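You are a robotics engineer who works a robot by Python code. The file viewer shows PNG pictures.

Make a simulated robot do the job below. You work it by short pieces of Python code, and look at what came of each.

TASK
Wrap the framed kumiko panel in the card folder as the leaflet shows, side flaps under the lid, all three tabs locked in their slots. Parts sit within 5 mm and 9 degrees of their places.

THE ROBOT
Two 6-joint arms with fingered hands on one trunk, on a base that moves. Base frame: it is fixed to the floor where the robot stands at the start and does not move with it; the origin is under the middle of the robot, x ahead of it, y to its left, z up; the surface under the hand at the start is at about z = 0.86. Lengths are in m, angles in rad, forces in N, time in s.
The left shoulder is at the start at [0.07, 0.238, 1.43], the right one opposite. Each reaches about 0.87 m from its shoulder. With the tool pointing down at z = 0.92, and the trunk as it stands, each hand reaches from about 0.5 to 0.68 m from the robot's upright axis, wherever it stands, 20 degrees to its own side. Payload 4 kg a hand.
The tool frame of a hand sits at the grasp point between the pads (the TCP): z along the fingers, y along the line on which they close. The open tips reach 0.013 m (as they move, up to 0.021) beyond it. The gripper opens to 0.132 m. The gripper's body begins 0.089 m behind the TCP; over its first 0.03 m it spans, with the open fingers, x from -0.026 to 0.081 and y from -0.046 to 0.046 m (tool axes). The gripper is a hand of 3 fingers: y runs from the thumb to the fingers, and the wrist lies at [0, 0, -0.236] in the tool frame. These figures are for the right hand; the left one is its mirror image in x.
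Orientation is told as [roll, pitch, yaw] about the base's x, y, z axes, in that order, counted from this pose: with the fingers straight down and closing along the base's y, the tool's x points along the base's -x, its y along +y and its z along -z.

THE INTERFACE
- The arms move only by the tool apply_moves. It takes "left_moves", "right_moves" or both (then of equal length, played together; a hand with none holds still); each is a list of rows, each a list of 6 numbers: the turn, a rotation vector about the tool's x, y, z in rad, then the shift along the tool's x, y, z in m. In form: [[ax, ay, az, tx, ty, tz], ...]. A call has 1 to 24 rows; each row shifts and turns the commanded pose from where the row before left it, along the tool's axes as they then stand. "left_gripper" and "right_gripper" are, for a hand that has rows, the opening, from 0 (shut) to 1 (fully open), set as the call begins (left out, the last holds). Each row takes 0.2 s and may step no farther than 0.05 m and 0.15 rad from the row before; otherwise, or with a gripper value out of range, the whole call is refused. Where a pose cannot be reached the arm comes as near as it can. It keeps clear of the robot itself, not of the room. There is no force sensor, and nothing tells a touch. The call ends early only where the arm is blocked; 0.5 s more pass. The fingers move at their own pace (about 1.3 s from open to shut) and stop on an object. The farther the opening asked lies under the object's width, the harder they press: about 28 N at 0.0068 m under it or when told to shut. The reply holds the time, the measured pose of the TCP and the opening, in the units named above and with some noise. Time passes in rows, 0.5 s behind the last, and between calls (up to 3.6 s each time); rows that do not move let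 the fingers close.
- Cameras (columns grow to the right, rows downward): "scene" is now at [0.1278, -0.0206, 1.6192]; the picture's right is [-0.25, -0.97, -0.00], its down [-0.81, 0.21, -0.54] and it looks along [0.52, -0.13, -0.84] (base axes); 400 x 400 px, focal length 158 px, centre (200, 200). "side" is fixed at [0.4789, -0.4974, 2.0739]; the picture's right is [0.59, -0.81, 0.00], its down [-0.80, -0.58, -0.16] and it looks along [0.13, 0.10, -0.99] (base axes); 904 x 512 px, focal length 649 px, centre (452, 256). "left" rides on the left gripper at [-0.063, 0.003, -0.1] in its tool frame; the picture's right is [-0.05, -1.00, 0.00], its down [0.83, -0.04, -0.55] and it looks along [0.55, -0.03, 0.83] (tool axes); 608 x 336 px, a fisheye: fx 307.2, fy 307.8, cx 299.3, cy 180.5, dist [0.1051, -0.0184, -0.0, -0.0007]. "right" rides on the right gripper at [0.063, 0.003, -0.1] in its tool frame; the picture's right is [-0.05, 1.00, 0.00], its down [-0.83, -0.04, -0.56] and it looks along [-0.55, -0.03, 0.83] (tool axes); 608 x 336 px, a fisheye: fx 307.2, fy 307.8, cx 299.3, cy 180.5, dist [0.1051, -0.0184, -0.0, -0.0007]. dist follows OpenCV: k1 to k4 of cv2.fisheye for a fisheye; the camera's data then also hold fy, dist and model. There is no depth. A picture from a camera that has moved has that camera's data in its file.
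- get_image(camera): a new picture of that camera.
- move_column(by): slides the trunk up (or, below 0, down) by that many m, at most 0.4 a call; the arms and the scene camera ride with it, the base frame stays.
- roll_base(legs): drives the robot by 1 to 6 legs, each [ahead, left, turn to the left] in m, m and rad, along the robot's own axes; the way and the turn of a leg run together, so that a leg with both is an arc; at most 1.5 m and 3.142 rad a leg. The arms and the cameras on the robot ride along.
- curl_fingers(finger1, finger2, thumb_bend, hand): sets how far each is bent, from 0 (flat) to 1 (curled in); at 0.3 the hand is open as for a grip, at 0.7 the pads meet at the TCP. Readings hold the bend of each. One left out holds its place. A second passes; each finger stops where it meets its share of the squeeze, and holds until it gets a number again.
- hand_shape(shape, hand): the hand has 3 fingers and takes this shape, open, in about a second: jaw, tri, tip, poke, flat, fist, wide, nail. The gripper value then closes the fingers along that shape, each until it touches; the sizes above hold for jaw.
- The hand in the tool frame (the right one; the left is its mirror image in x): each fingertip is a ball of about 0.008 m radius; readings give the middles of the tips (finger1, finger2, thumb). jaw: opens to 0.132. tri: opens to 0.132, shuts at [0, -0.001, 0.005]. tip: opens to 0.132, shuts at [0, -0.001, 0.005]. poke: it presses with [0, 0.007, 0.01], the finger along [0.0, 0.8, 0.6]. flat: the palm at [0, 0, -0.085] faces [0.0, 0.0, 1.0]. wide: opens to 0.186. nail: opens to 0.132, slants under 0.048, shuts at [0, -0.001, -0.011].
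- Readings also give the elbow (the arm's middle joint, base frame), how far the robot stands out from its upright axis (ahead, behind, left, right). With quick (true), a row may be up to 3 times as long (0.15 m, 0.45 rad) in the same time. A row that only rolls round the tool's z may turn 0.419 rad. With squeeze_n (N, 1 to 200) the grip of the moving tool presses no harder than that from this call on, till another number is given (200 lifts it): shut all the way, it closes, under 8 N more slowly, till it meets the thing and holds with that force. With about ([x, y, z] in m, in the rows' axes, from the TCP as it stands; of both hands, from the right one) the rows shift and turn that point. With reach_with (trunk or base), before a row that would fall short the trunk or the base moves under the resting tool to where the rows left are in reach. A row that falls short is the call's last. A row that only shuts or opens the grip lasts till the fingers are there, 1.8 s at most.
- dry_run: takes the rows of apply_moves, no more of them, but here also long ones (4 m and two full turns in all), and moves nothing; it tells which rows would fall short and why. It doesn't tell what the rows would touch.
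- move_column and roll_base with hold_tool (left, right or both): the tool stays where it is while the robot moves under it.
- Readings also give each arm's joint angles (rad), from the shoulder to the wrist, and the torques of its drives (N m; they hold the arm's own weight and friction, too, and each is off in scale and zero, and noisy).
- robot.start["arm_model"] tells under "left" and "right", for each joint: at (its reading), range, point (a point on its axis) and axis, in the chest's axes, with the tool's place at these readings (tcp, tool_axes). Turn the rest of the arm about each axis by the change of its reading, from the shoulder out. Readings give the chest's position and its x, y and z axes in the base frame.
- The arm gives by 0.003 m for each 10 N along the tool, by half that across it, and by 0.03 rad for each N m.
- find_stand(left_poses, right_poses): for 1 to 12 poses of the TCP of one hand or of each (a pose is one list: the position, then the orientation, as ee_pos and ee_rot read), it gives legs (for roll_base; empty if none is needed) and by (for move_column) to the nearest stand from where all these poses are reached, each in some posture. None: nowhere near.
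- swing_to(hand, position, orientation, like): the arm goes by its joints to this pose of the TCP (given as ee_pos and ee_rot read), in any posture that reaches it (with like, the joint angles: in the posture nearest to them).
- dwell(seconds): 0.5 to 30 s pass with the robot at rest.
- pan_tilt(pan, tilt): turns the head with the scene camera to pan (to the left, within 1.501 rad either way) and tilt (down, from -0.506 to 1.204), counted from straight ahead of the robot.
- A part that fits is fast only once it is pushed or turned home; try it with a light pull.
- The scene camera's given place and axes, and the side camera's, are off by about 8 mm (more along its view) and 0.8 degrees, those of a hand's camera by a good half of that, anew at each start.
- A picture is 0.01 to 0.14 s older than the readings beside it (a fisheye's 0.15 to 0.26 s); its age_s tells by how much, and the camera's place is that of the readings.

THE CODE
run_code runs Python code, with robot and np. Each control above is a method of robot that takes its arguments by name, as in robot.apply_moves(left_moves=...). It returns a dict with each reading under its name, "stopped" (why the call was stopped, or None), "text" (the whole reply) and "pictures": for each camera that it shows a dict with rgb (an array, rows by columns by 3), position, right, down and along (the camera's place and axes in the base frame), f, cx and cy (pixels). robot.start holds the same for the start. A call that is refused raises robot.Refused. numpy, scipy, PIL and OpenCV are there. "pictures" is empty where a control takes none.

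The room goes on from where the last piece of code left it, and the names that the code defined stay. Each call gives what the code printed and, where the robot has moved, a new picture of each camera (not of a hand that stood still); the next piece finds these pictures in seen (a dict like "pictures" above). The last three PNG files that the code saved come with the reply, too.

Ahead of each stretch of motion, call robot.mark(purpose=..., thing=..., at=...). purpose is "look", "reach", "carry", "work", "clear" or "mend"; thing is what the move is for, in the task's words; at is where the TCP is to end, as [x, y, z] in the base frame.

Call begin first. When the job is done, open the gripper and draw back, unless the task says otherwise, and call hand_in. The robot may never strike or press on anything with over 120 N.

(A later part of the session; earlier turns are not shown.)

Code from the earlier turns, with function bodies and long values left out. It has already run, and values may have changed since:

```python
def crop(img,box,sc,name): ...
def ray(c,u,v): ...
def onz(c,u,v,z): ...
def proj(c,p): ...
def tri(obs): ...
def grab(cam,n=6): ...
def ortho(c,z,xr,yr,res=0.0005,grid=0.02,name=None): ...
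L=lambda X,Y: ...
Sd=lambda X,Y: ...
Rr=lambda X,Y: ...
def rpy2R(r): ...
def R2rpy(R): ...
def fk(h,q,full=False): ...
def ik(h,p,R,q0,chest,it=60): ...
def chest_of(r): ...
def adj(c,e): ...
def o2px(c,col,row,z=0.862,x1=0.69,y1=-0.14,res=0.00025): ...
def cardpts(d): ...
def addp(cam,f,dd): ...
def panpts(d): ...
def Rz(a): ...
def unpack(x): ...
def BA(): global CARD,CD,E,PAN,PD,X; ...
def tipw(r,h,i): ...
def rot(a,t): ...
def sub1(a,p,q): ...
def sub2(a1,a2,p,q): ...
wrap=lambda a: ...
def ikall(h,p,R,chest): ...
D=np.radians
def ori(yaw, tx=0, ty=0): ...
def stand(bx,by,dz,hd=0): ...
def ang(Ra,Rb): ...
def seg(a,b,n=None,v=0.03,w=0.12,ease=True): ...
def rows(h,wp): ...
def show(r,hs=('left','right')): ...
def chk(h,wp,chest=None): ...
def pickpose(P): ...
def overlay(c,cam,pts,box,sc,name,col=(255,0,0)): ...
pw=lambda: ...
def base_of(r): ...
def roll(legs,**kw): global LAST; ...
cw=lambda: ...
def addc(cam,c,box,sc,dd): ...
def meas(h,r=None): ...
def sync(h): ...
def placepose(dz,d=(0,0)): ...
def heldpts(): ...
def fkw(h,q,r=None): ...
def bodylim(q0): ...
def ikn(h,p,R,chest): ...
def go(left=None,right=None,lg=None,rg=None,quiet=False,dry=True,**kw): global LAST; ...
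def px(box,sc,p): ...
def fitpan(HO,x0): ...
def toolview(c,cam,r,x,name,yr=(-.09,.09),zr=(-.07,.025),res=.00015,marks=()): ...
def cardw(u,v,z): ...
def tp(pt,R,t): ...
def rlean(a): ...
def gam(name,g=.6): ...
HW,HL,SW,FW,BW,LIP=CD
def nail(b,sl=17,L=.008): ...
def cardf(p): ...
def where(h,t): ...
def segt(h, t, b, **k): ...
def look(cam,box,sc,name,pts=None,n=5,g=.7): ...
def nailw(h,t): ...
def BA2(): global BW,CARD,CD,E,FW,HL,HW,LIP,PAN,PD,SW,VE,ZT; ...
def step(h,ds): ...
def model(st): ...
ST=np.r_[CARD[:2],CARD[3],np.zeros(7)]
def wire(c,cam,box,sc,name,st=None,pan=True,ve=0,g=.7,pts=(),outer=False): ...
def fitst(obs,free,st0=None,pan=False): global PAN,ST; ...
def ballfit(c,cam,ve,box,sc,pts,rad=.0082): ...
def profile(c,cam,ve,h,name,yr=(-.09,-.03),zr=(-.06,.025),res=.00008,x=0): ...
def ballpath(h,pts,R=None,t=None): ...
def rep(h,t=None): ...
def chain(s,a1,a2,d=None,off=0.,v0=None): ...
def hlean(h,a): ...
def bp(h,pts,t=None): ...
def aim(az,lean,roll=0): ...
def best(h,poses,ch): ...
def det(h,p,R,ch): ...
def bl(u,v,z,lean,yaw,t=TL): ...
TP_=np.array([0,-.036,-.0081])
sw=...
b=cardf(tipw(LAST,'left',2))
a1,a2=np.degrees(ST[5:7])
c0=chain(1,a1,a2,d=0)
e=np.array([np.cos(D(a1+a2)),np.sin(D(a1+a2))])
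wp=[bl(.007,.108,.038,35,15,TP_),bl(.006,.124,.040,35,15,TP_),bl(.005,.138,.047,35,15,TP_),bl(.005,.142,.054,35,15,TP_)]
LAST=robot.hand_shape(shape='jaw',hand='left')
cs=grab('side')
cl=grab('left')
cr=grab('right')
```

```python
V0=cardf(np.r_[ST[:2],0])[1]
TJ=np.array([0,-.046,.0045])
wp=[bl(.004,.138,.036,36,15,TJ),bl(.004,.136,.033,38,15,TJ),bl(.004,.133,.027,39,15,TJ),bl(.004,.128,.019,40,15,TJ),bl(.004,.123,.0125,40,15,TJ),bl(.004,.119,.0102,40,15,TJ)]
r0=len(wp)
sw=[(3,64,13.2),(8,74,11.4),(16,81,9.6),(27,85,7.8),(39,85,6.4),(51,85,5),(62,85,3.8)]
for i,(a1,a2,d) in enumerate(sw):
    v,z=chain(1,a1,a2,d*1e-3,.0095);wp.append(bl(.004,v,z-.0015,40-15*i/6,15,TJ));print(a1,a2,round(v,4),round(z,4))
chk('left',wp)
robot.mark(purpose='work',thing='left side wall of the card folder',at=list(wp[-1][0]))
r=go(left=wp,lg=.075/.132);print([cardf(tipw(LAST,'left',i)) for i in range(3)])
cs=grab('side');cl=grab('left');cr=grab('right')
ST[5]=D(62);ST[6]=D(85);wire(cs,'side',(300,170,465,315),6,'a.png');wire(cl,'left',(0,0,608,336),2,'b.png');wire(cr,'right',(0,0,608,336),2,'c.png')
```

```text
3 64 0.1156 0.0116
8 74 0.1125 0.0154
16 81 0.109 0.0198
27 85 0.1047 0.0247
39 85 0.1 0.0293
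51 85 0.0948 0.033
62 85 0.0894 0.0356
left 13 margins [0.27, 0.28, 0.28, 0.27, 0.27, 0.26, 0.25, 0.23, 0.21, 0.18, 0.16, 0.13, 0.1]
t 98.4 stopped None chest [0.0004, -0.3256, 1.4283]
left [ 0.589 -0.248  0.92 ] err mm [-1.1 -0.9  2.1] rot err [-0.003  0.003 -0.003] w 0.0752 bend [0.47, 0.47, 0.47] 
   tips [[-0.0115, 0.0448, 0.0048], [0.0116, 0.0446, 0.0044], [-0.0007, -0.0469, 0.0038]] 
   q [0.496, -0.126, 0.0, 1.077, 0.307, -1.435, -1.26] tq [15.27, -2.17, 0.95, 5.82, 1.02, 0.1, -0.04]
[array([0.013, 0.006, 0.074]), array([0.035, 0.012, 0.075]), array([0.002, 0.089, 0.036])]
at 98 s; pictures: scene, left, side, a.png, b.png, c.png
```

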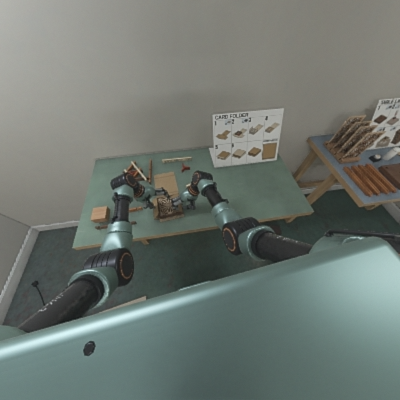

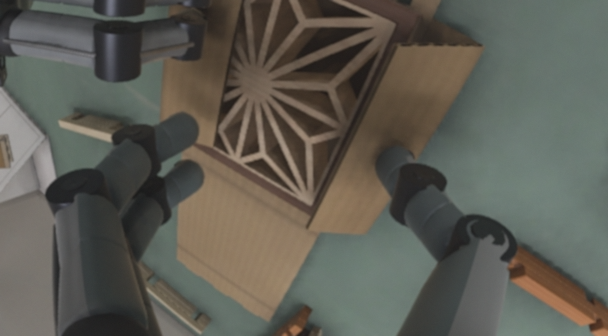

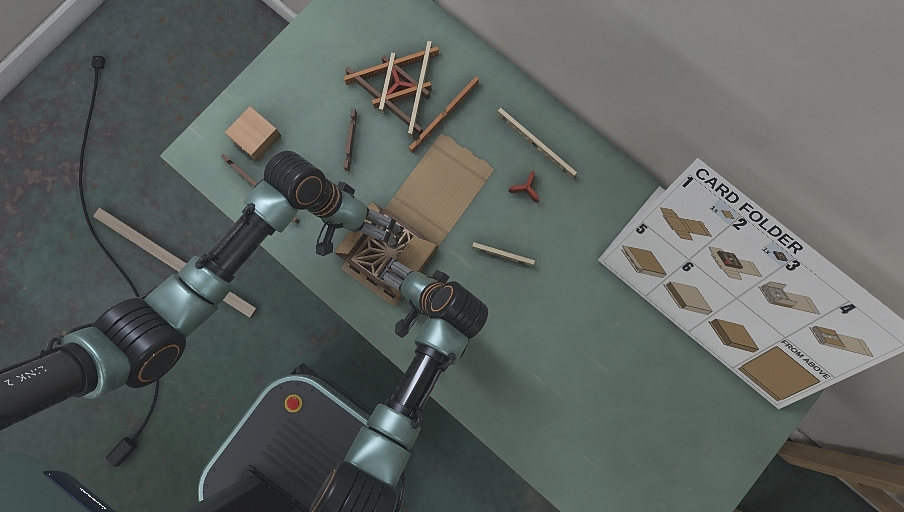

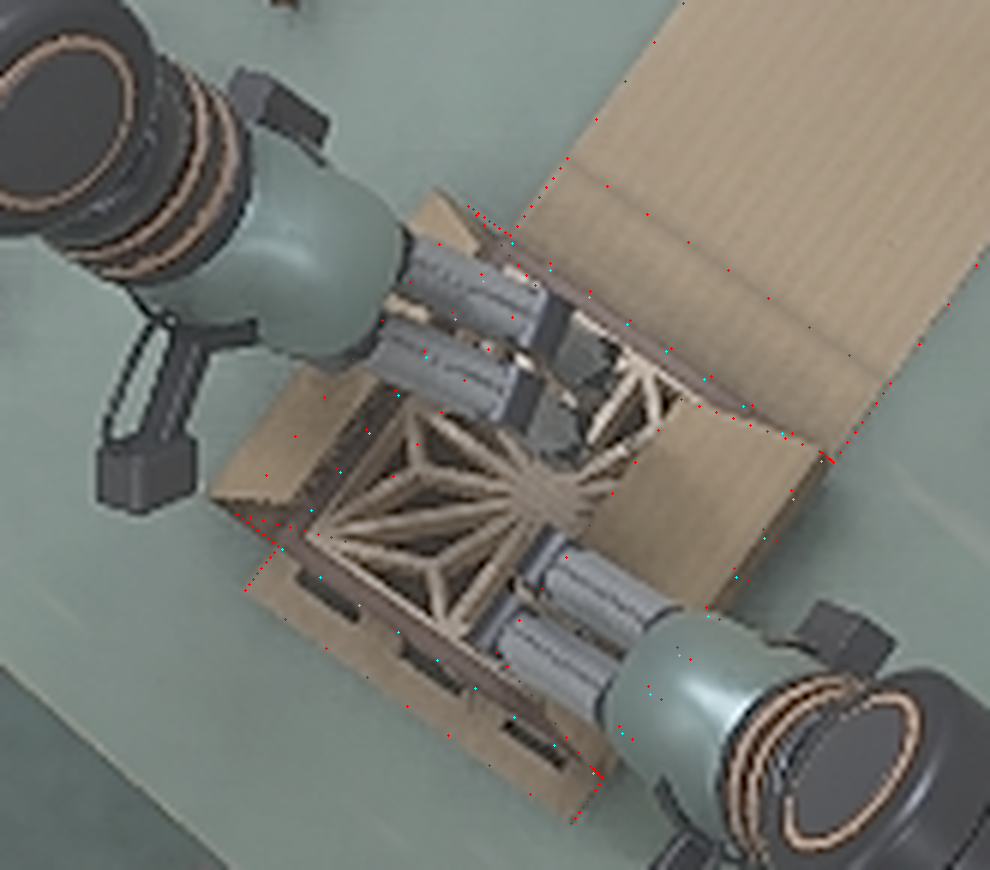

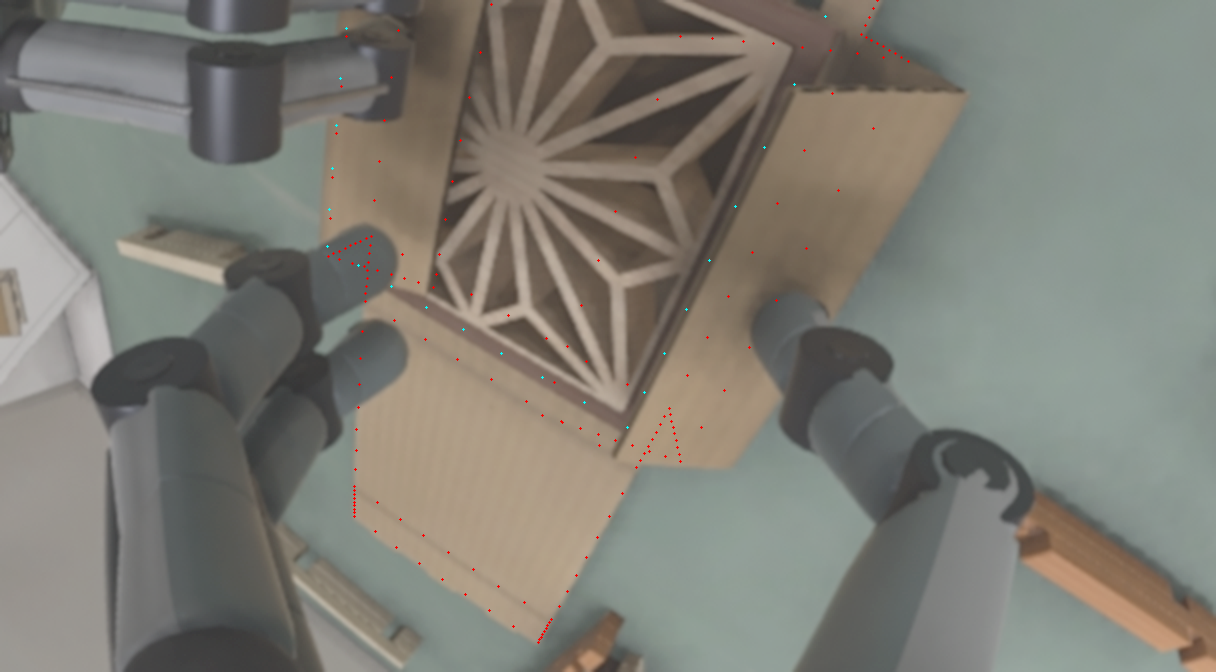

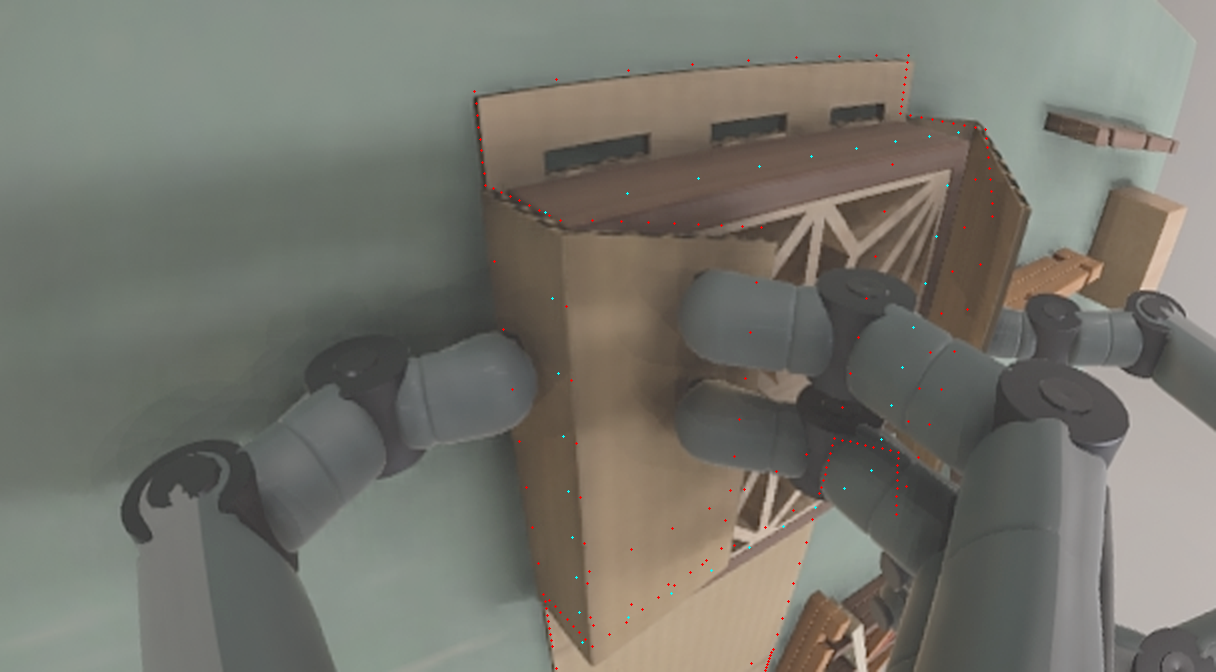

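```python
ST[5]=D(25);ST[6]=D(110)
fitst([('left',cl,(0,0),2,{'LN_o':(797,91),'LF_o':(617,461),'LmN_o':(967,93),'LmF_o':(730,467)}),
       ('right',cr,(0,0),2,{'LN':(1024,208),'LmN':(975,125),'lipL':(913,63),'lipR':(479,99),'s1':(859,116),'s2':(750,129),'s3':(598,154),'aL':(908,119)}),
       ('side',cs,(300,170),6,{'LN_o':(288,505),'LmF_o':(438,189),'LmN_o':(211,494),'lipL':(246,594),'lipR':(570,826),'s1':(329,596),'s2':(433,668),'s3':(534,743)})],[0,1,2,5,6])
b=cardf(tipw(LAST,'left',2));print(cardf(np.r_[ST[:2],0]),b)
a1,a2=np.degrees(ST[5:7]);c0=chain(1,a1,a2,d=0);e=np.array([np.cos(D(a1+a2)),np.sin(D(a1+a2))]);print(c0,'d',(b[1:]-c0)@e,'off',(b[1:]-c0)@[e[1],-e[0]])
cl2=grab('left',12)
toolview(cl2,'left',LAST,0.0,'a.png',yr=(-.09,.0),zr=(-.07,.025),res=.0001)
crop(cl2['rgb'],(350,120,470,230),8,'b.png')
```

```text
card [ 0.58  -0.287  0.008] angles [ 93.5  87.2  24.9 105.8   0.    0.    0. ] panel [ 0.579 -0.29   0.006] offset mm [-1.266 -2.974] deg -0.09 
res px [-0.2  0.  -1.2  0.2  0.2  0.5  1.4 -1.1  0.4  0.5 -0.3 -0.7  0.5 -0.7 -0.2 -0.3 -0.4 -0.2  0.   0.3  0.8  0.2 -1.2  0.7 -0.  -0.7 -0.2  0.2 -0.6  0.1 -0.1
 -0.6  0.1 -0.3  0.5  0.2  0.2  0.4  0.4  0.2]
[ 0.004  0.011 -0.86 ] [0.002 0.089 0.036]
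[0.099 0.013] d 0.023896937647328906 off 0.007861901086883604
at 98 s; pictures: a.png, b.png
```

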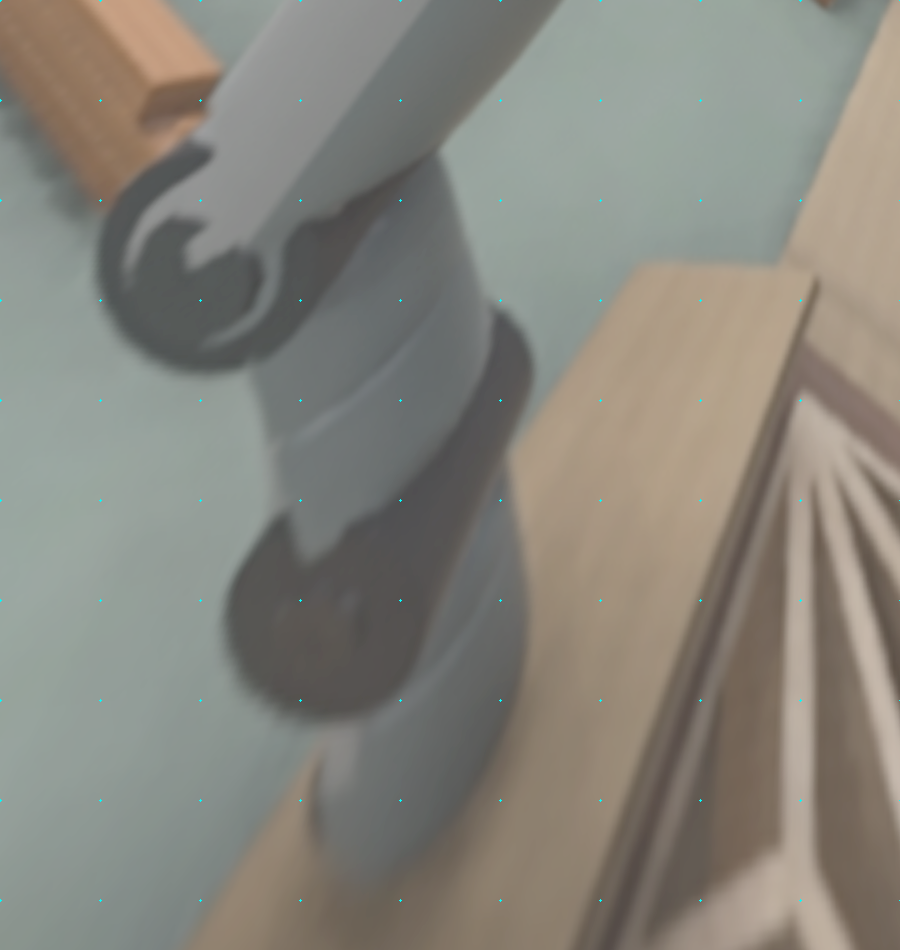

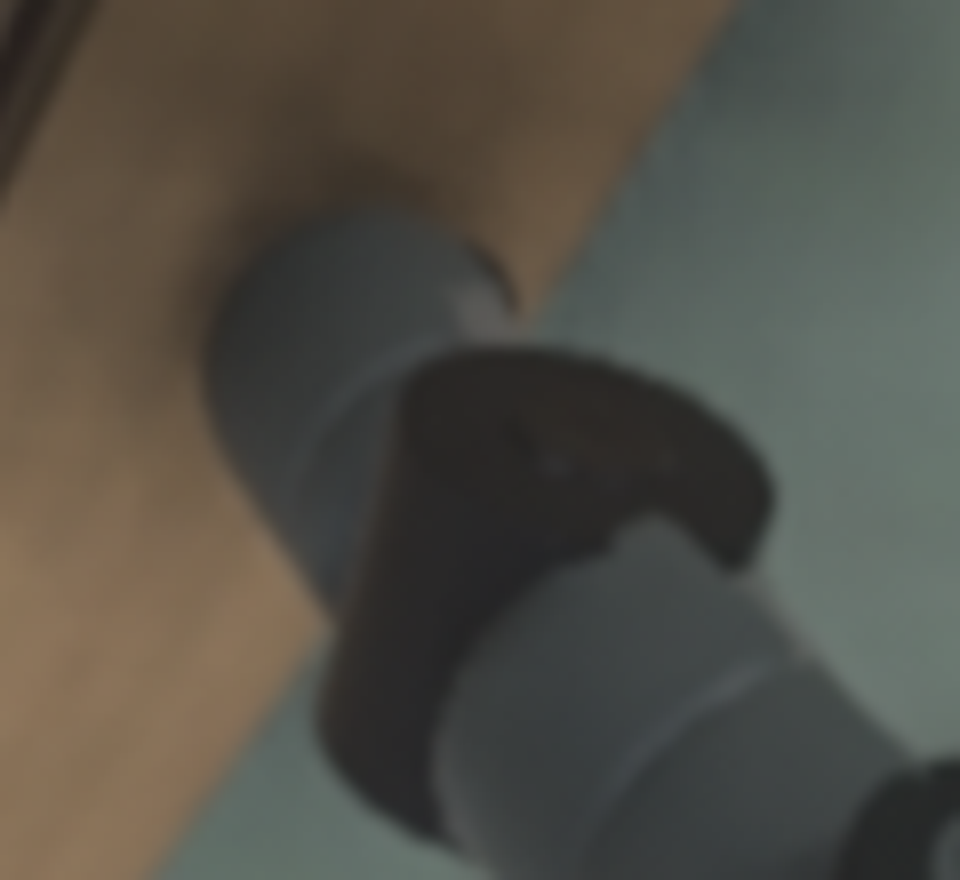

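```python
TJ=np.array([-.0005,-.0467,.004])
wp=[bl(.004,.099,.036,26,15,TJ),bl(.004,.112,.033,28,15,TJ),bl(.004,.123,.026,31,15,TJ),bl(.004,.127,.017,33,15,TJ),bl(.004,.125,.0115,34,15,TJ)]
robot.mark(purpose='mend',thing='left side wall of the card folder',at=list(wp[-1][0]))
r=go(left=wp);print([cardf(tipw(LAST,'left',i)) for i in range(3)])
cs=grab('side');cl=grab('left');cr=grab('right')
ST[5]=D(8);ST[6]=D(68);wire(cs,'side',(300,170,465,315),6,'a.png');wire(cl,'left',(0,0,608,336),2,'b.png');wire(cr,'right',(420,30,608,230),5,'c.png')
```

```text
t 99.8 stopped None chest [0.0002, -0.3255, 1.4283]
left [ 0.588 -0.209  0.902] err mm [-1.1 -0.5  1.2] rot err [ 0.001  0.003 -0.006] w 0.0748 bend [0.47, 0.47, 0.47] 
   tips [[-0.0115, 0.0448, 0.0048], [0.0116, 0.0446, 0.0044], [-0.0003, -0.0454, 0.0043]] 
   q [0.463, 0.012, 0.0, 1.026, 0.595, -1.353, -1.391] tq [14.3, 1.08, 0.91, 6.57, 0.71, 0.1, -0.02]
[array([0.012, 0.048, 0.063]), array([0.034, 0.054, 0.063]), array([0.003, 0.123, 0.013])]
at 100 s; pictures: scene, left, side, a.png, b.png, c.png
```

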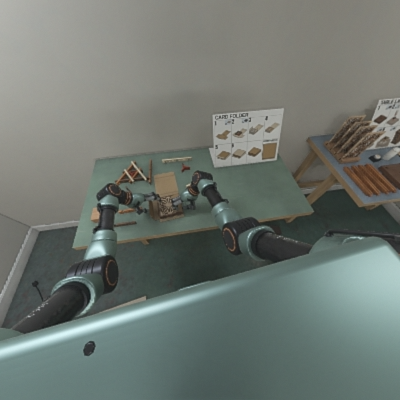

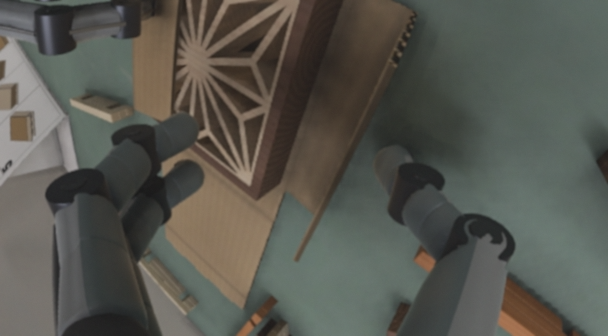

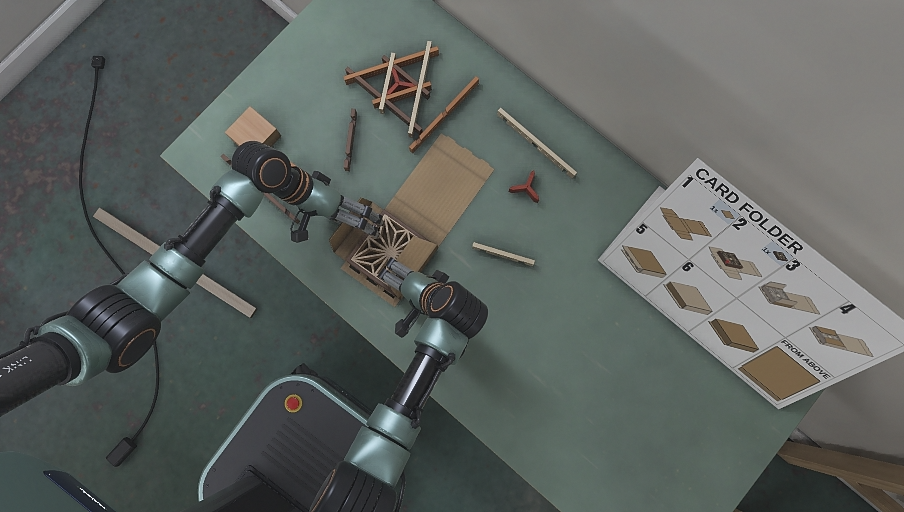

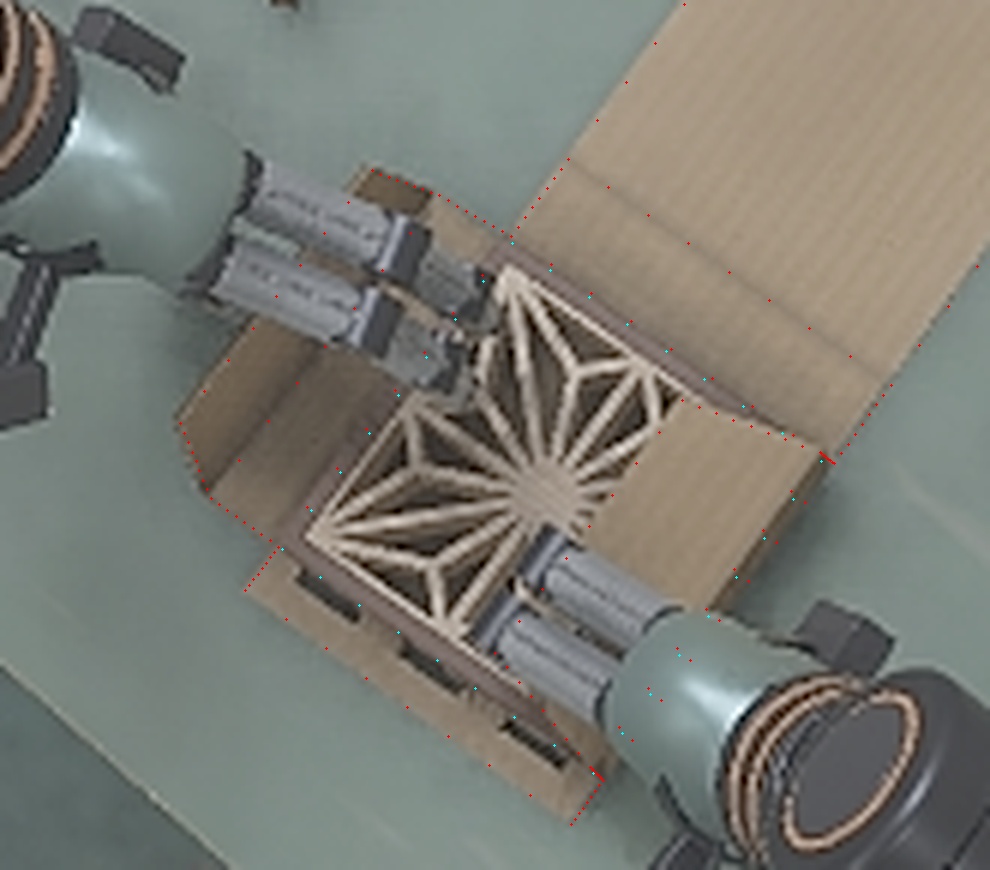

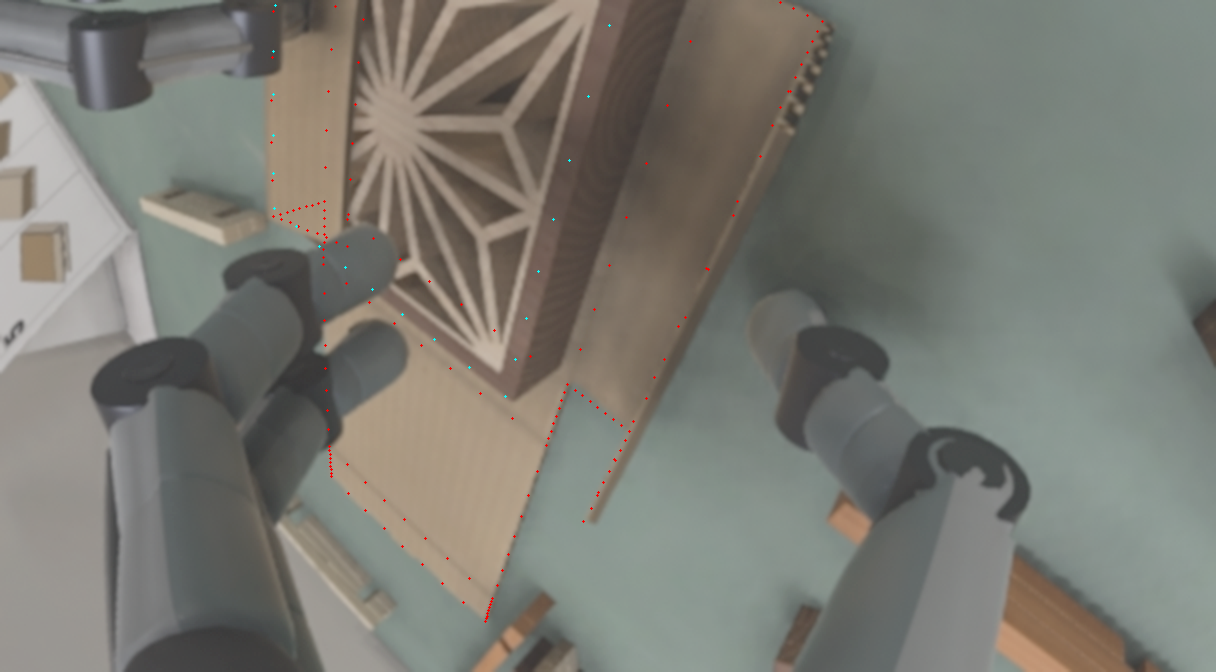

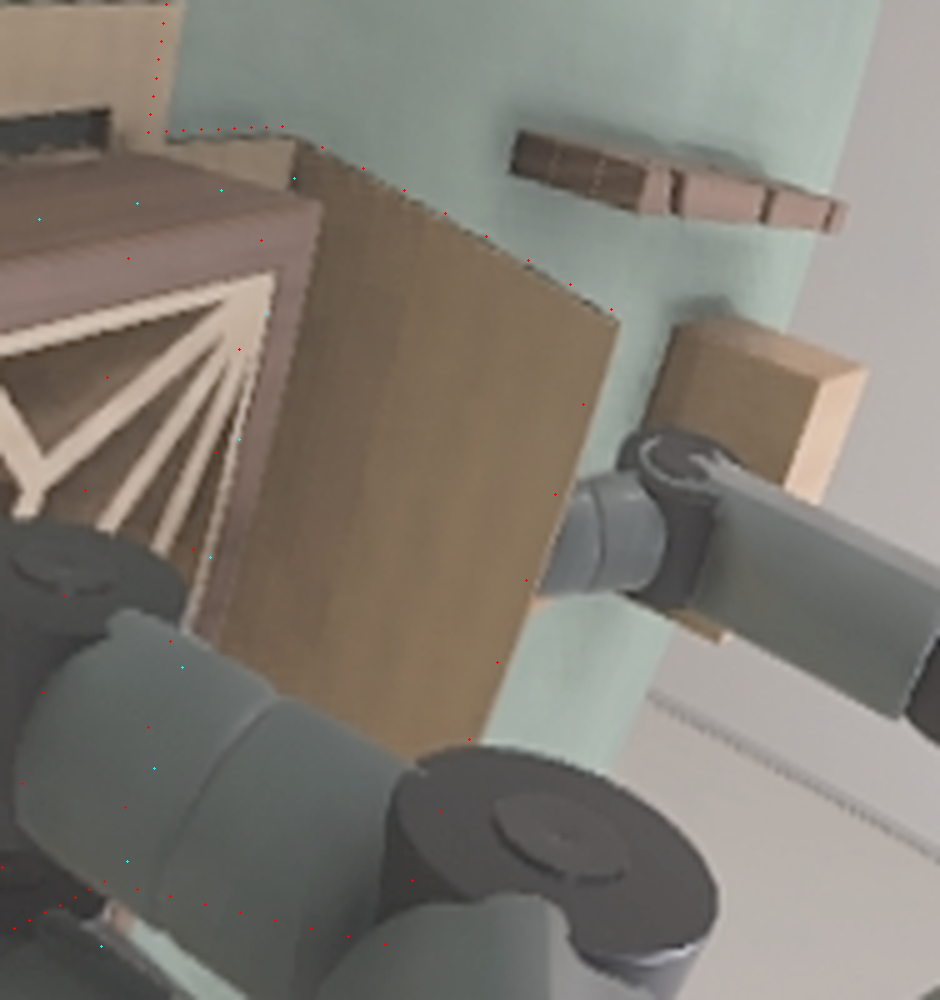

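```python
from scipy.optimize import minimize,brentq
def simc(path,a1m,a2m,mu,My,g,c,kn=2.,err=(0,0),sub=.25,rb=9.5,trace=False,r20=None):
    # mm, N, deg; origin at base crease; path: (v,z,lean)
    def law(a,am,sc):
        am_=max(am,a,16.);env=sc*My*(1+c*(am_-16)/90);rest=max(0,.76*(am_-16))
        return env*(a-rest)/(am_-rest)
    def geo(a,B):
        e1=np.array([np.cos(D(a[0])),np.sin(D(a[0]))]);e2=np.array([np.cos(D(a[0]+a[1])),np.sin(D(a[0]+a[1]))]);C=27*e1
        d=np.clip((B-C)@e2,0,45.5);P2=C+d*e2;s=np.clip(B@e1,0,27);P1=s*e1
        on2=np.linalg.norm(B-P2)<np.linalg.norm(B-P1)-1e-9;P=P2 if on2 else P1
        n=(P-B)/np.linalg.norm(P-B);return P,n,rb-np.linalg.norm(P-B),on2,C,(d if on2 else s-27)
    cr=lambda r,f:r[0]*f[1]-r[1]*f[0]
    a=np.array([max(0,.76*(a1m-16)),.76*(a2m-16)]);T=0.;out=[];P_=np.array(path,float);P_[:,:2]+=err;Bp=P_[0];mx=[a1m,a2m];Nmax=0
    for A_,B_ in zip(P_,P_[1:]):
        k=max(1,int(np.linalg.norm((B_-A_)[:2])/sub))
        for t in np.arange(1,k+1)/k:
            Bn=A_+(B_-A_)*t;B=Bn[:2];a0=a.copy();T0=T
            def f(a,ret=False):
                P,n,pen,on2,C,d=geo(a,B);N=kn*max(pen,0);tt=np.array([n[1],-n[0]]);Q=P-1.3*n;da=D(a-a0)
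                vc=da[0]*np.array([-Q[1],Q[0]])+(da[1]*np.array([-(Q-C)[1],(Q-C)[0]]) if on2 else 0)
                rr=8.2*n;vb=B-Bp[:2]-D(Bn[2]-Bp[2])*np.array([-rr[1],rr[0]])
                T=np.clip(T0+kn*(vb-vc)@tt,-mu*N,mu*N);F=N*n+T*tt
                if ret:return T,N,d
                return np.array([cr(Q,F)-law(a[0],mx[0],1)+50*max(0,-a[0])-50*max(0,a[0]-103),(cr(Q-C,F) if on2 else 0)-law(a[1],mx[1],g)])
            for it in range(60):
                r_=f(a)
                if abs(r_).max()<.05:break
                J=np.array([(f(a+e*.01)-r_)/.01 for e in np.eye(2)]).T
                st=np.linalg.solve(-J+np.eye(2)*.5,r_)
                if st@r_<0: st=r_*.05
                a=a+st*min(1,(1. if it<20 else .3)/max(abs(st).max(),1e-9))
            T,N,d=f(a,True);mx=[max(mx[0],a[0]),max(mx[1],a[1])];Bp=Bn;Nmax=max(Nmax,N)
        out.append((a[0],a[1],d,N,T))
    return np.array(out),mx,Nmax
p3=[(chain(1,a1,a2,d*1e-3,.0095)-[V0+HW,.0017])*1e3 for a1,a2,d in sw]
p3=[(46,9.5,40)]+[(p[0],p[1],40-15*i/6) for i,p in enumerate(p3)]
import time;t0=time.time()
for mu,g,c in [(.25,1,0),(.25,.8,0),(.4,.7,0),(.4,.6,0),(.6,.6,0),(.6,.5,0),(.3,.6,.6),(.5,.5,.6),(.8,.4,.6),(.8,.4,0),(.2,.6,1),(.1,.6,1),(1,.35,0)]:
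    o,mx,Nm=simc(p3,20,101,mu,40,g,c,sub=.5);print(mu,g,c,o[-1].round(1),np.round(mx,1))
print(time.time()-t0)
```

```text
0.25 1 0 [58.  80.6  7.2  2.4  0.4] [ 58. 101.]
0.25 0.8 0 [ 13.7 117.   28.5   1.1   0.3] [ 20. 117.]
0.4 0.7 0 [ 13.8 117.   28.5   1.    0.4] [ 20. 117.]
0.4 0.6 0 [ 12.1 118.2  29.3   0.8   0.3] [ 20.  118.2]
0.6 0.6 0 [ 14.  117.1  28.4   0.8   0.5] [ 20.  117.1]
0.6 0.5 0 [ 11.9 118.4  29.3   0.7   0.4] [ 20.  118.4]
0.3 0.6 0.6 [ 32.5 104.7  19.3   1.9   0.6] [ 34.7 104.7]
0.5 0.5 0.6 [55.1 85.9  8.2  2.1  1. ] [ 55.2 101. ]
0.8 0.4 0.6 [60.1 80.6  5.9  1.6  1.3] [ 60.1 101. ]
0.8 0.4 0 [ 11.1 119.   29.7   0.5   0.4] [ 20. 119.]
0.2 0.6 1 [ 31.1 105.   20.1   2.3   0.5] [ 32.7 105. ]
0.1 0.6 1 [ 16.9 114.3  27.1   1.8   0.2] [ 20.  114.3]
1 0.35 0 [ 11.  119.1  29.8   0.5   0.5] [ 20.  119.1]
0.6374406814575195
at 100 s; pictures: none, as the robot has not moved
```

```python
rng=np.random.default_rng(0);post=[];t0=time.time()
while time.time()-t0<40 and len(post)<60:
    mu=rng.uniform(.05,1.);g=rng.uniform(.25,1);c=rng.uniform(0,3);e=rng.normal(0,1.,2);My=rng.uniform(15,60)
    o,mx,Nm=simc(p3,20,101,mu,My,g,c,sub=.7,err=e)
    if 20<o[-1,0]<30 and mx[0]<33: post.append((mu,My,g,c,e))
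print(len(post));print(np.array([p[:4] for p in sorted(post,key=lambda p:p[0])])[::3].round(2))
```

```text
35
[[ 0.05 47.78  0.52  1.78]
 [ 0.07 20.9   0.63  1.24]
 [ 0.11 55.2   0.63  1.02]
 [ 0.15 55.55  0.49  1.79]
 [ 0.19 15.97  0.42  2.19]
 [ 0.24 54.14  0.53  1.01]
 [ 0.27 46.99  0.35  2.63]
 [ 0.31 44.    0.51  0.93]
 [ 0.37 35.56  0.37  1.41]
 [ 0.4  33.42  0.31  1.97]
 [ 0.47 47.66  0.26  2.04]
 [ 0.67 32.66  0.29  1.73]]
at 100 s; pictures: none, as the robot has not moved
```

```python
def cand(z0,slope,l0,l1,Rf=30):
    pts=[(43,z0,l0),(38.5,z0,l0)];p=np.array([38.5,z0]);k=0
    while np.linalg.norm(p)>Rf and k<28:
        p=p+np.array([-np.cos(D(slope)),np.sin(D(slope))]);k+=1;pts.append((*p,l0+(l1-l0)*min(1,k/10)))
    R_=np.linalg.norm(p);th=np.degrees(np.arctan2(p[1],p[0]))
    for t in np.arange(th+10,65,10): pts.append((R_*np.cos(D(t)),R_*np.sin(D(t)),l1))
    return pts
t0=time.time()
for z0 in (7,9):
  for slope in (0,20,35,50):
    for l0,l1 in ((35,35),(25,55)):
        ok=0;Ns=[]
        for mu,My,g,c,e in post[::2]:
            o,mx,Nm=simc(cand(z0,slope,l0,l1),25,106,mu,My,g,c,sub=.6,err=(e[0],e[1]*(0 if z0==7 else 1)));ok+=(o[-1,0]>50 and mx[1]<115);Ns.append(Nm)
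        print(z0,slope,l0,l1,ok,len(post[::2]),np.round(np.median(Ns),1))
print(time.time()-t0)
```

```text
7 0 35 35 8 18 10.0
7 0 25 55 18 18 8.2
7 20 35 35 7 18 9.7
7 20 25 55 18 18 8.2
7 35 35 35 4 18 10.5
7 35 25 55 18 18 6.9
7 50 35 35 8 18 4.8
7 50 25 55 8 18 3.8
9 0 35 35 7 18 7.3
9 0 25 55 18 18 10.8
9 20 35 35 3 18 8.5
9 20 25 55 17 18 10.1
9 35 35 35 2 18 8.2
9 35 25 55 17 18 8.8
9 50 35 35 0 18 3.3
9 50 25 55 0 18 2.9
8.767658948898315
at 100 s; pictures: none, as the robot has not moved
```

```python
def cand(z0,slope,l0,l1,nk=10,k0=0,Rf=31.5):
    pts=[(43,z0,l0),(38.5,z0,l0)];p=np.array([38.5,z0]);k=0
    while np.linalg.norm(p)>Rf and k<28:
        s=slope+1.5*k;p=p+np.array([-np.cos(D(s)),np.sin(D(s))]);k+=1;pts.append((*p,l0+(l1-l0)*np.clip((k-k0)/nk,0,1)))
    R_=np.linalg.norm(p);th=np.degrees(np.arctan2(p[1],p[0]))
    for t in np.arange(th+10,65,10): pts.append((R_*np.cos(D(t)),R_*np.sin(D(t)),l1))
    return pts
ens=[(mu,My,g,c,e) for mu,My,g,c,e in post[::2]]+[(.9,40,.3,2,np.array([1.,1])),(1.1,40,.25,2,np.array([-1.,1])),(.7,40,.35,1.5,np.array([1.5,0])),(.7,40,.35,1.5,np.array([-1.5,0]))]
for slope in (10,20,30):
    for l0,l1,nk,k0 in ((20,60,6,0),(20,60,10,0),(20,60,8,2),(20,60,14,0)):
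        ok=0;Ns=[];A=[]
        for mu,My,g,c,e in ens:
            o,mx,Nm=simc(cand(8.7,slope,l0,l1,nk,k0),25,106,mu,My,g,c,sub=.5,err=(e[0],e[1]*.6));ok+=(o[-1,0]>50 and mx[1]<115);Ns.append(Nm);A.append(mx[1])
        print(slope,l0,l1,nk,k0,ok,len(ens),np.round(np.percentile(Ns,[50,90]),1),np.round(max(A)))
o,mx,Nm=simc(cand(8.7,20,20,60,10),25,106,.4,40,.4,1.5,sub=.5);print(np.c_[np.array(cand(8.7,20,20,60,10))[1:],o].round(1))
```

```text
10 20 60 6 0 20 22 [8. 9.] 113.0
10 20 60 10 0 20 22 [8.3 9.4] 113.0
10 20 60 8 2 20 22 [7.4 9.5] 113.0
10 20 60 14 0 20 22 [ 9.2 11.2] 110.0
20 20 60 6 0 20 22 [7.5 8.5] 112.0
20 20 60 10 0 20 22 [7.5 8.1] 111.0
20 20 60 8 2 20 22 [6.6 7.9] 111.0
20 20 60 14 0 20 22 [8.2 9.6] 111.0
30 20 60 6 0 5 22 [5.6 6.9] 106
30 20 60 10 0 5 22 [5.1 6. ] 106
30 20 60 8 2 5 22 [4.6 6. ] 106
30 20 60 14 0 5 22 [5.3 6.8] 106
[[38.5  8.7 20.   6.8 68.4  8.3  0.  -0. ]
 [37.6  9.  24.   8.2 69.3  7.4  0.1  0. ]
 [36.6  9.4 28.   9.8 71.8  6.2  0.6 -0. ]
 [35.7  9.8 32.  11.6 74.   5.1  1.2 -0.1]
 [34.8 10.2 36.  13.6 75.7  4.   2.  -0.2]
 [33.9 10.7 40.  15.7 76.5  3.   2.9 -0.2]
 [33.  11.1 44.  18.  76.3  2.2  3.9 -0.2]
 [32.1 11.6 48.  20.6 74.9  1.5  4.9 -0.3]
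 [31.3 12.1 52.  23.3 72.3  0.8  5.8 -0.4]
 [30.4 12.6 56.  26.3 68.4  0.1  6.5 -0.7]
 [29.6 13.2 60.  30.6 68.4  0.   6.2 -2.1]
 [28.8 13.8 60.  37.6 68.4  0.   3.3 -1.3]
 [28.  14.4 60.  40.3 68.4  0.   3.  -1.2]
 [25.1 19.  60.  51.3 68.4  0.   2.2  0.8]
 [21.4 23.1 60.  61.  68.4  0.   2.4  0.9]
 [17.  26.4 60.  70.8 68.4  0.   2.6  1. ]]
at 100 s; pictures: none, as the robot has not moved
```

```python
TJ=np.array([-.0003,-.0456,.0043])
pth=cand(8.7,20,20,60,8,2)
def cv(x,y,l): return bl(.004,V0+HW+x*1e-3+.0005,.0017+y*1e-3-.0012,l,15,TJ)
wp=[cv(46,10,28),cv(42,9,22)]+[cv(*p) for p in pth[1:14]];print(np.round(pth,1))
chk('left',wp)
robot.mark(purpose='work',thing='left side wall of the card folder',at=list(wp[-1][0]))
r=go(left=wp);print([cardf(tipw(LAST,'left',i)) for i in range(3)])
cs=grab('side');cl=grab('left');cr=grab('right')
ST[5]=D(40);ST[6]=D(68);wire(cs,'side',(300,170,465,315),6,'a.png');wire(cl,'left',(0,0,608,336),2,'b.png');wire(cr,'right',(0,0,608,336),2,'c.png')
```

```text
[[43.   8.7 20. ]
 [38.5  8.7 20. ]
 [37.6  9.  20. ]
 [36.6  9.4 20. ]
 [35.7  9.8 25. ]
 [34.8 10.2 30. ]
 [33.9 10.7 35. ]
 [33.  11.1 40. ]
 [32.1 11.6 45. ]
 [31.3 12.1 50. ]
 [30.4 12.6 55. ]
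 [29.6 13.2 60. ]
 [28.8 13.8 60. ]
 [28.  14.4 60. ]
 [25.1 19.  60. ]
 [21.4 23.1 60. ]
 [17.  26.4 60. ]]
left 15 margins [0.19, 0.15, 0.13, 0.13, 0.13, 0.15, 0.18, 0.21, 0.24, 0.27, 0.29, 0.32, 0.35, 0.34, 0.34]
t 103.1 stopped None chest [0.0005, -0.3261, 1.4288]
left [ 0.585 -0.212  0.918] err mm [0.2 1.2 1.1] rot err [ 0.005  0.001 -0.001] w 0.0742 bend [0.47, 0.47, 0.47] 
   tips [[-0.0115, 0.0448, 0.0048], [0.0116, 0.0446, 0.0044], [-0.0003, -0.0454, 0.0043]] 
   q [0.45, 0.131, 0.0, 0.826, 1.216, -1.265, -1.735] tq [13.77, -0.56, 0.99, 6.08, 1.41, -0.4, 0.03]
[array([0.005, 0.057, 0.094]), array([0.027, 0.064, 0.094]), array([0.004, 0.105, 0.016])]
at 103 s; pictures: scene, left, side, a.png, b.png, c.png
```

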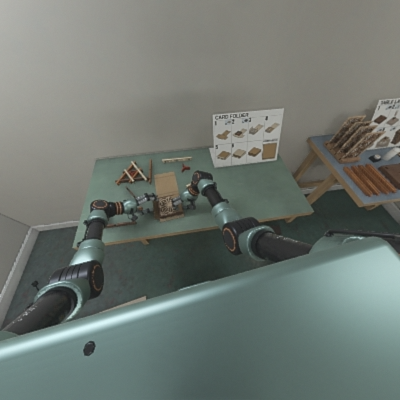

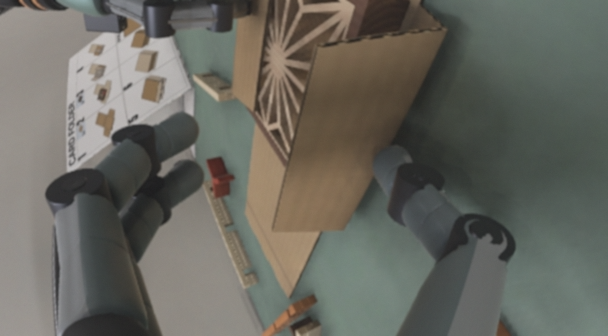

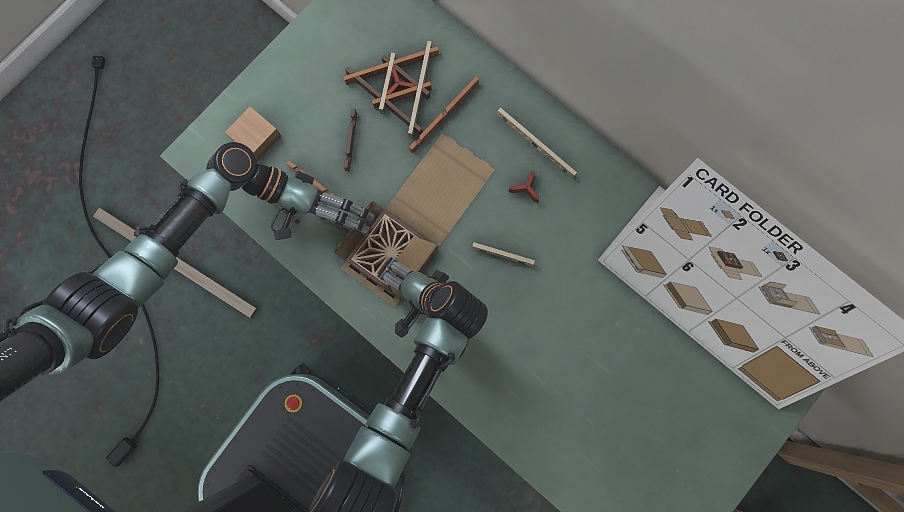

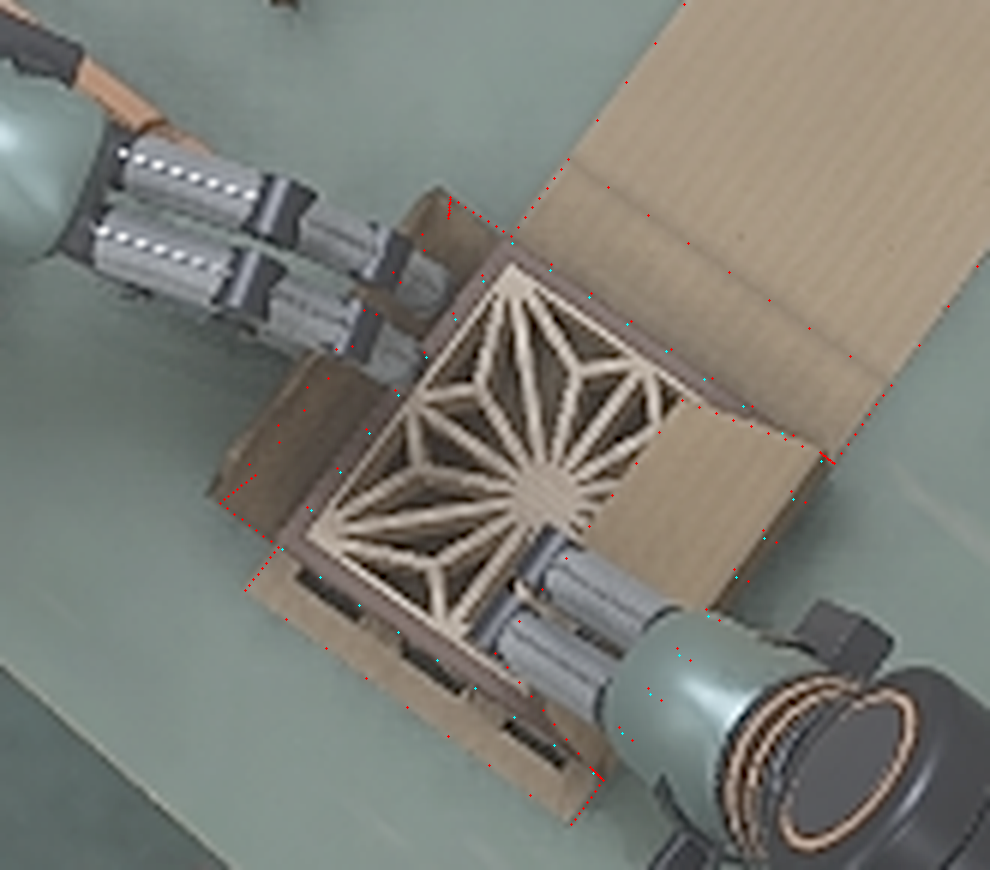

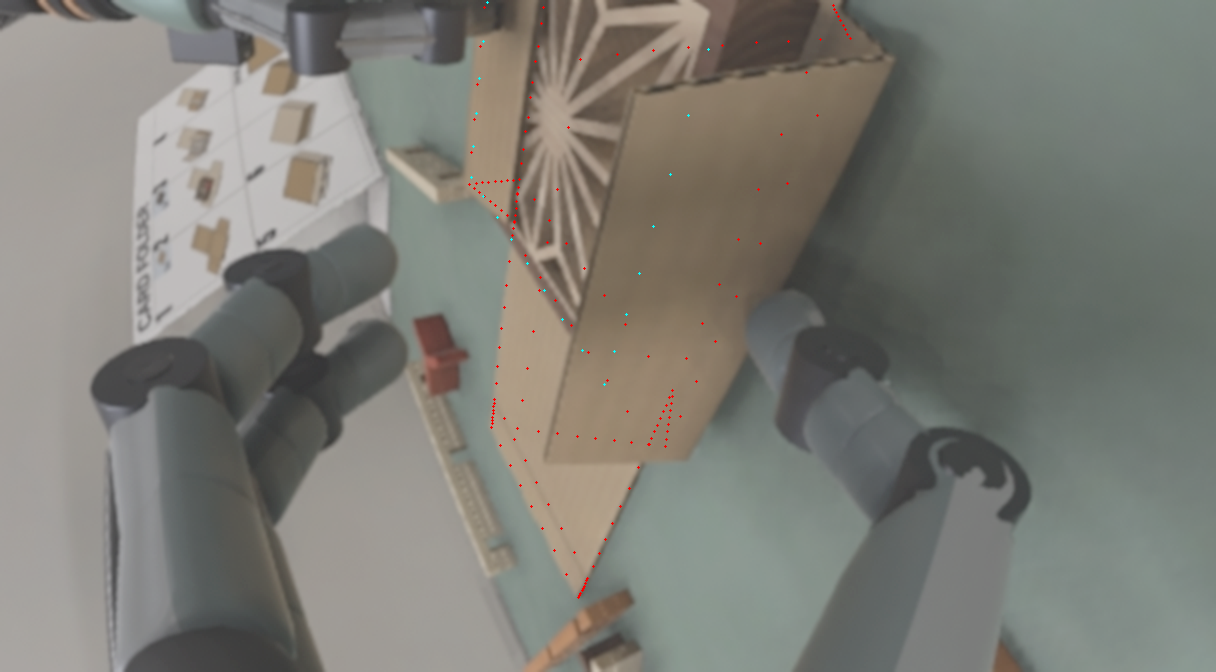

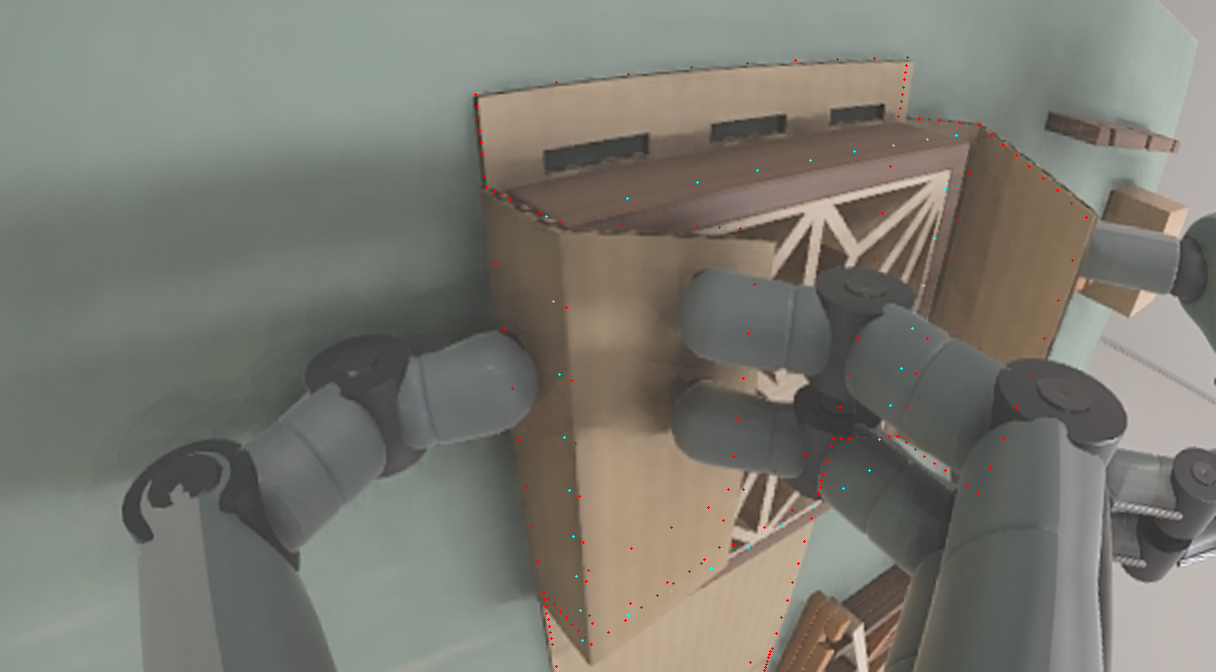

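```python
ST[5]=D(32);ST[6]=D(67)
fitst([('left',cl,(0,0),2,{'LN_o':(637,93),'LF_o':(546,462),'LmN_o':(893,58),'LmF_o':(690,460)}),
       ('right',cr,(0,0),2,{'LN':(1094,216),'LmN':(980,127),'lipL':(913,62),'lipR':(478,98),'s1':(858,115),'s2':(749,128),'s3':(597,153),'aL':(908,119)}),
       ('side',cs,(300,170),6,{'LmF_o':(441,186),'LmN_o':(210,492),'lipL':(246,594),'lipR':(570,826),'s1':(329,596),'s2':(433,668),'s3':(534,743)})],[0,1,2,5,6])
V0=cardf(np.r_[ST[:2],0])[1];b=cardf(tipw(LAST,'left',2));a1,a2=np.degrees(ST[5:7]);print(V0,b,(b[1:]-chain(1,a1,a2,d=0))*1e3)
wp=[]
for a1,dx,dy,l in [(42,7.2,-1.5,59),(53,7.6,-2.5,56),(64,8.2,-3.3,52),(75,8.8,-4,48),(84,9.2,-4.5,45),(90,9.4,-4.8,43),(93,9.4,-5,42),(94,9.4,-5,42)]:
    wp.append(cv(27*np.cos(D(a1))+dx-.8,27*np.sin(D(a1))+dy,l))
chk('left',wp)
robot.mark(purpose='work',thing='left side wall of the card folder',at=list(wp[-1][0]))
r=go(left=wp);print([cardf(tipw(LAST,'left',i)) for i in range(3)])
cs=grab('side');cl=grab('left');cr=grab('right')
ST[5]=D(92);wire(cs,'side',(300,170,465,315),6,'a.png');wire(cl,'left',(0,0,608,336),2,'b.png');wire(cr,'right',(0,0,608,336),2,'c.png')
```

```text
card [ 0.58  -0.287  0.007] angles [93.5 87.2 29.1 71.3  0.   0.   0. ] panel [ 0.579 -0.29   0.006] offset mm [-1.438 -3.147] deg -0.05 
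res px [-0.9 -0.1 -0.1  0.3  0.7  0.6  0.5 -1.2  0.7 -0.3 -0.6 -0.7  0.5 -0.3 -0.  -0.3 -0.2  0.1  0.   0.5  0.7  0.2 -1.4  0.6 -0.4  0.7 -0.2  0.4 -0.2 -0.8  0.
 -0.4  0.5  0.   0.1  0.3  0.4  0. ]
0.011150230856259031 [0.004 0.105 0.016] [6.248 1.34 ]
left 8 margins [0.33, 0.31, 0.28, 0.25, 0.22, 0.21, 0.2, 0.2]
t 105.3 stopped None chest [0.0002, -0.327, 1.4285]
left [ 0.586 -0.246  0.916] err mm [-1.9  0.2 -0.1] rot err [-0.004 -0.002 -0.005] w 0.075 bend [0.47, 0.47, 0.47] 
   tips [[-0.0115, 0.0448, 0.0048], [0.0116, 0.0446, 0.0044], [0.0001, -0.0468, 0.0044]] 
   q [0.44, -0.01, 0.0, 1.038, 0.719, -1.312, -1.422] tq [14.62, -1.08, 0.91, 5.86, 1.15, 0.17, -0.09]
[array([0.009, 0.014, 0.083]), array([0.031, 0.02 , 0.083]), array([0.003, 0.083, 0.021])]
at 105 s; pictures: scene, left, side, a.png, b.png, c.png
```

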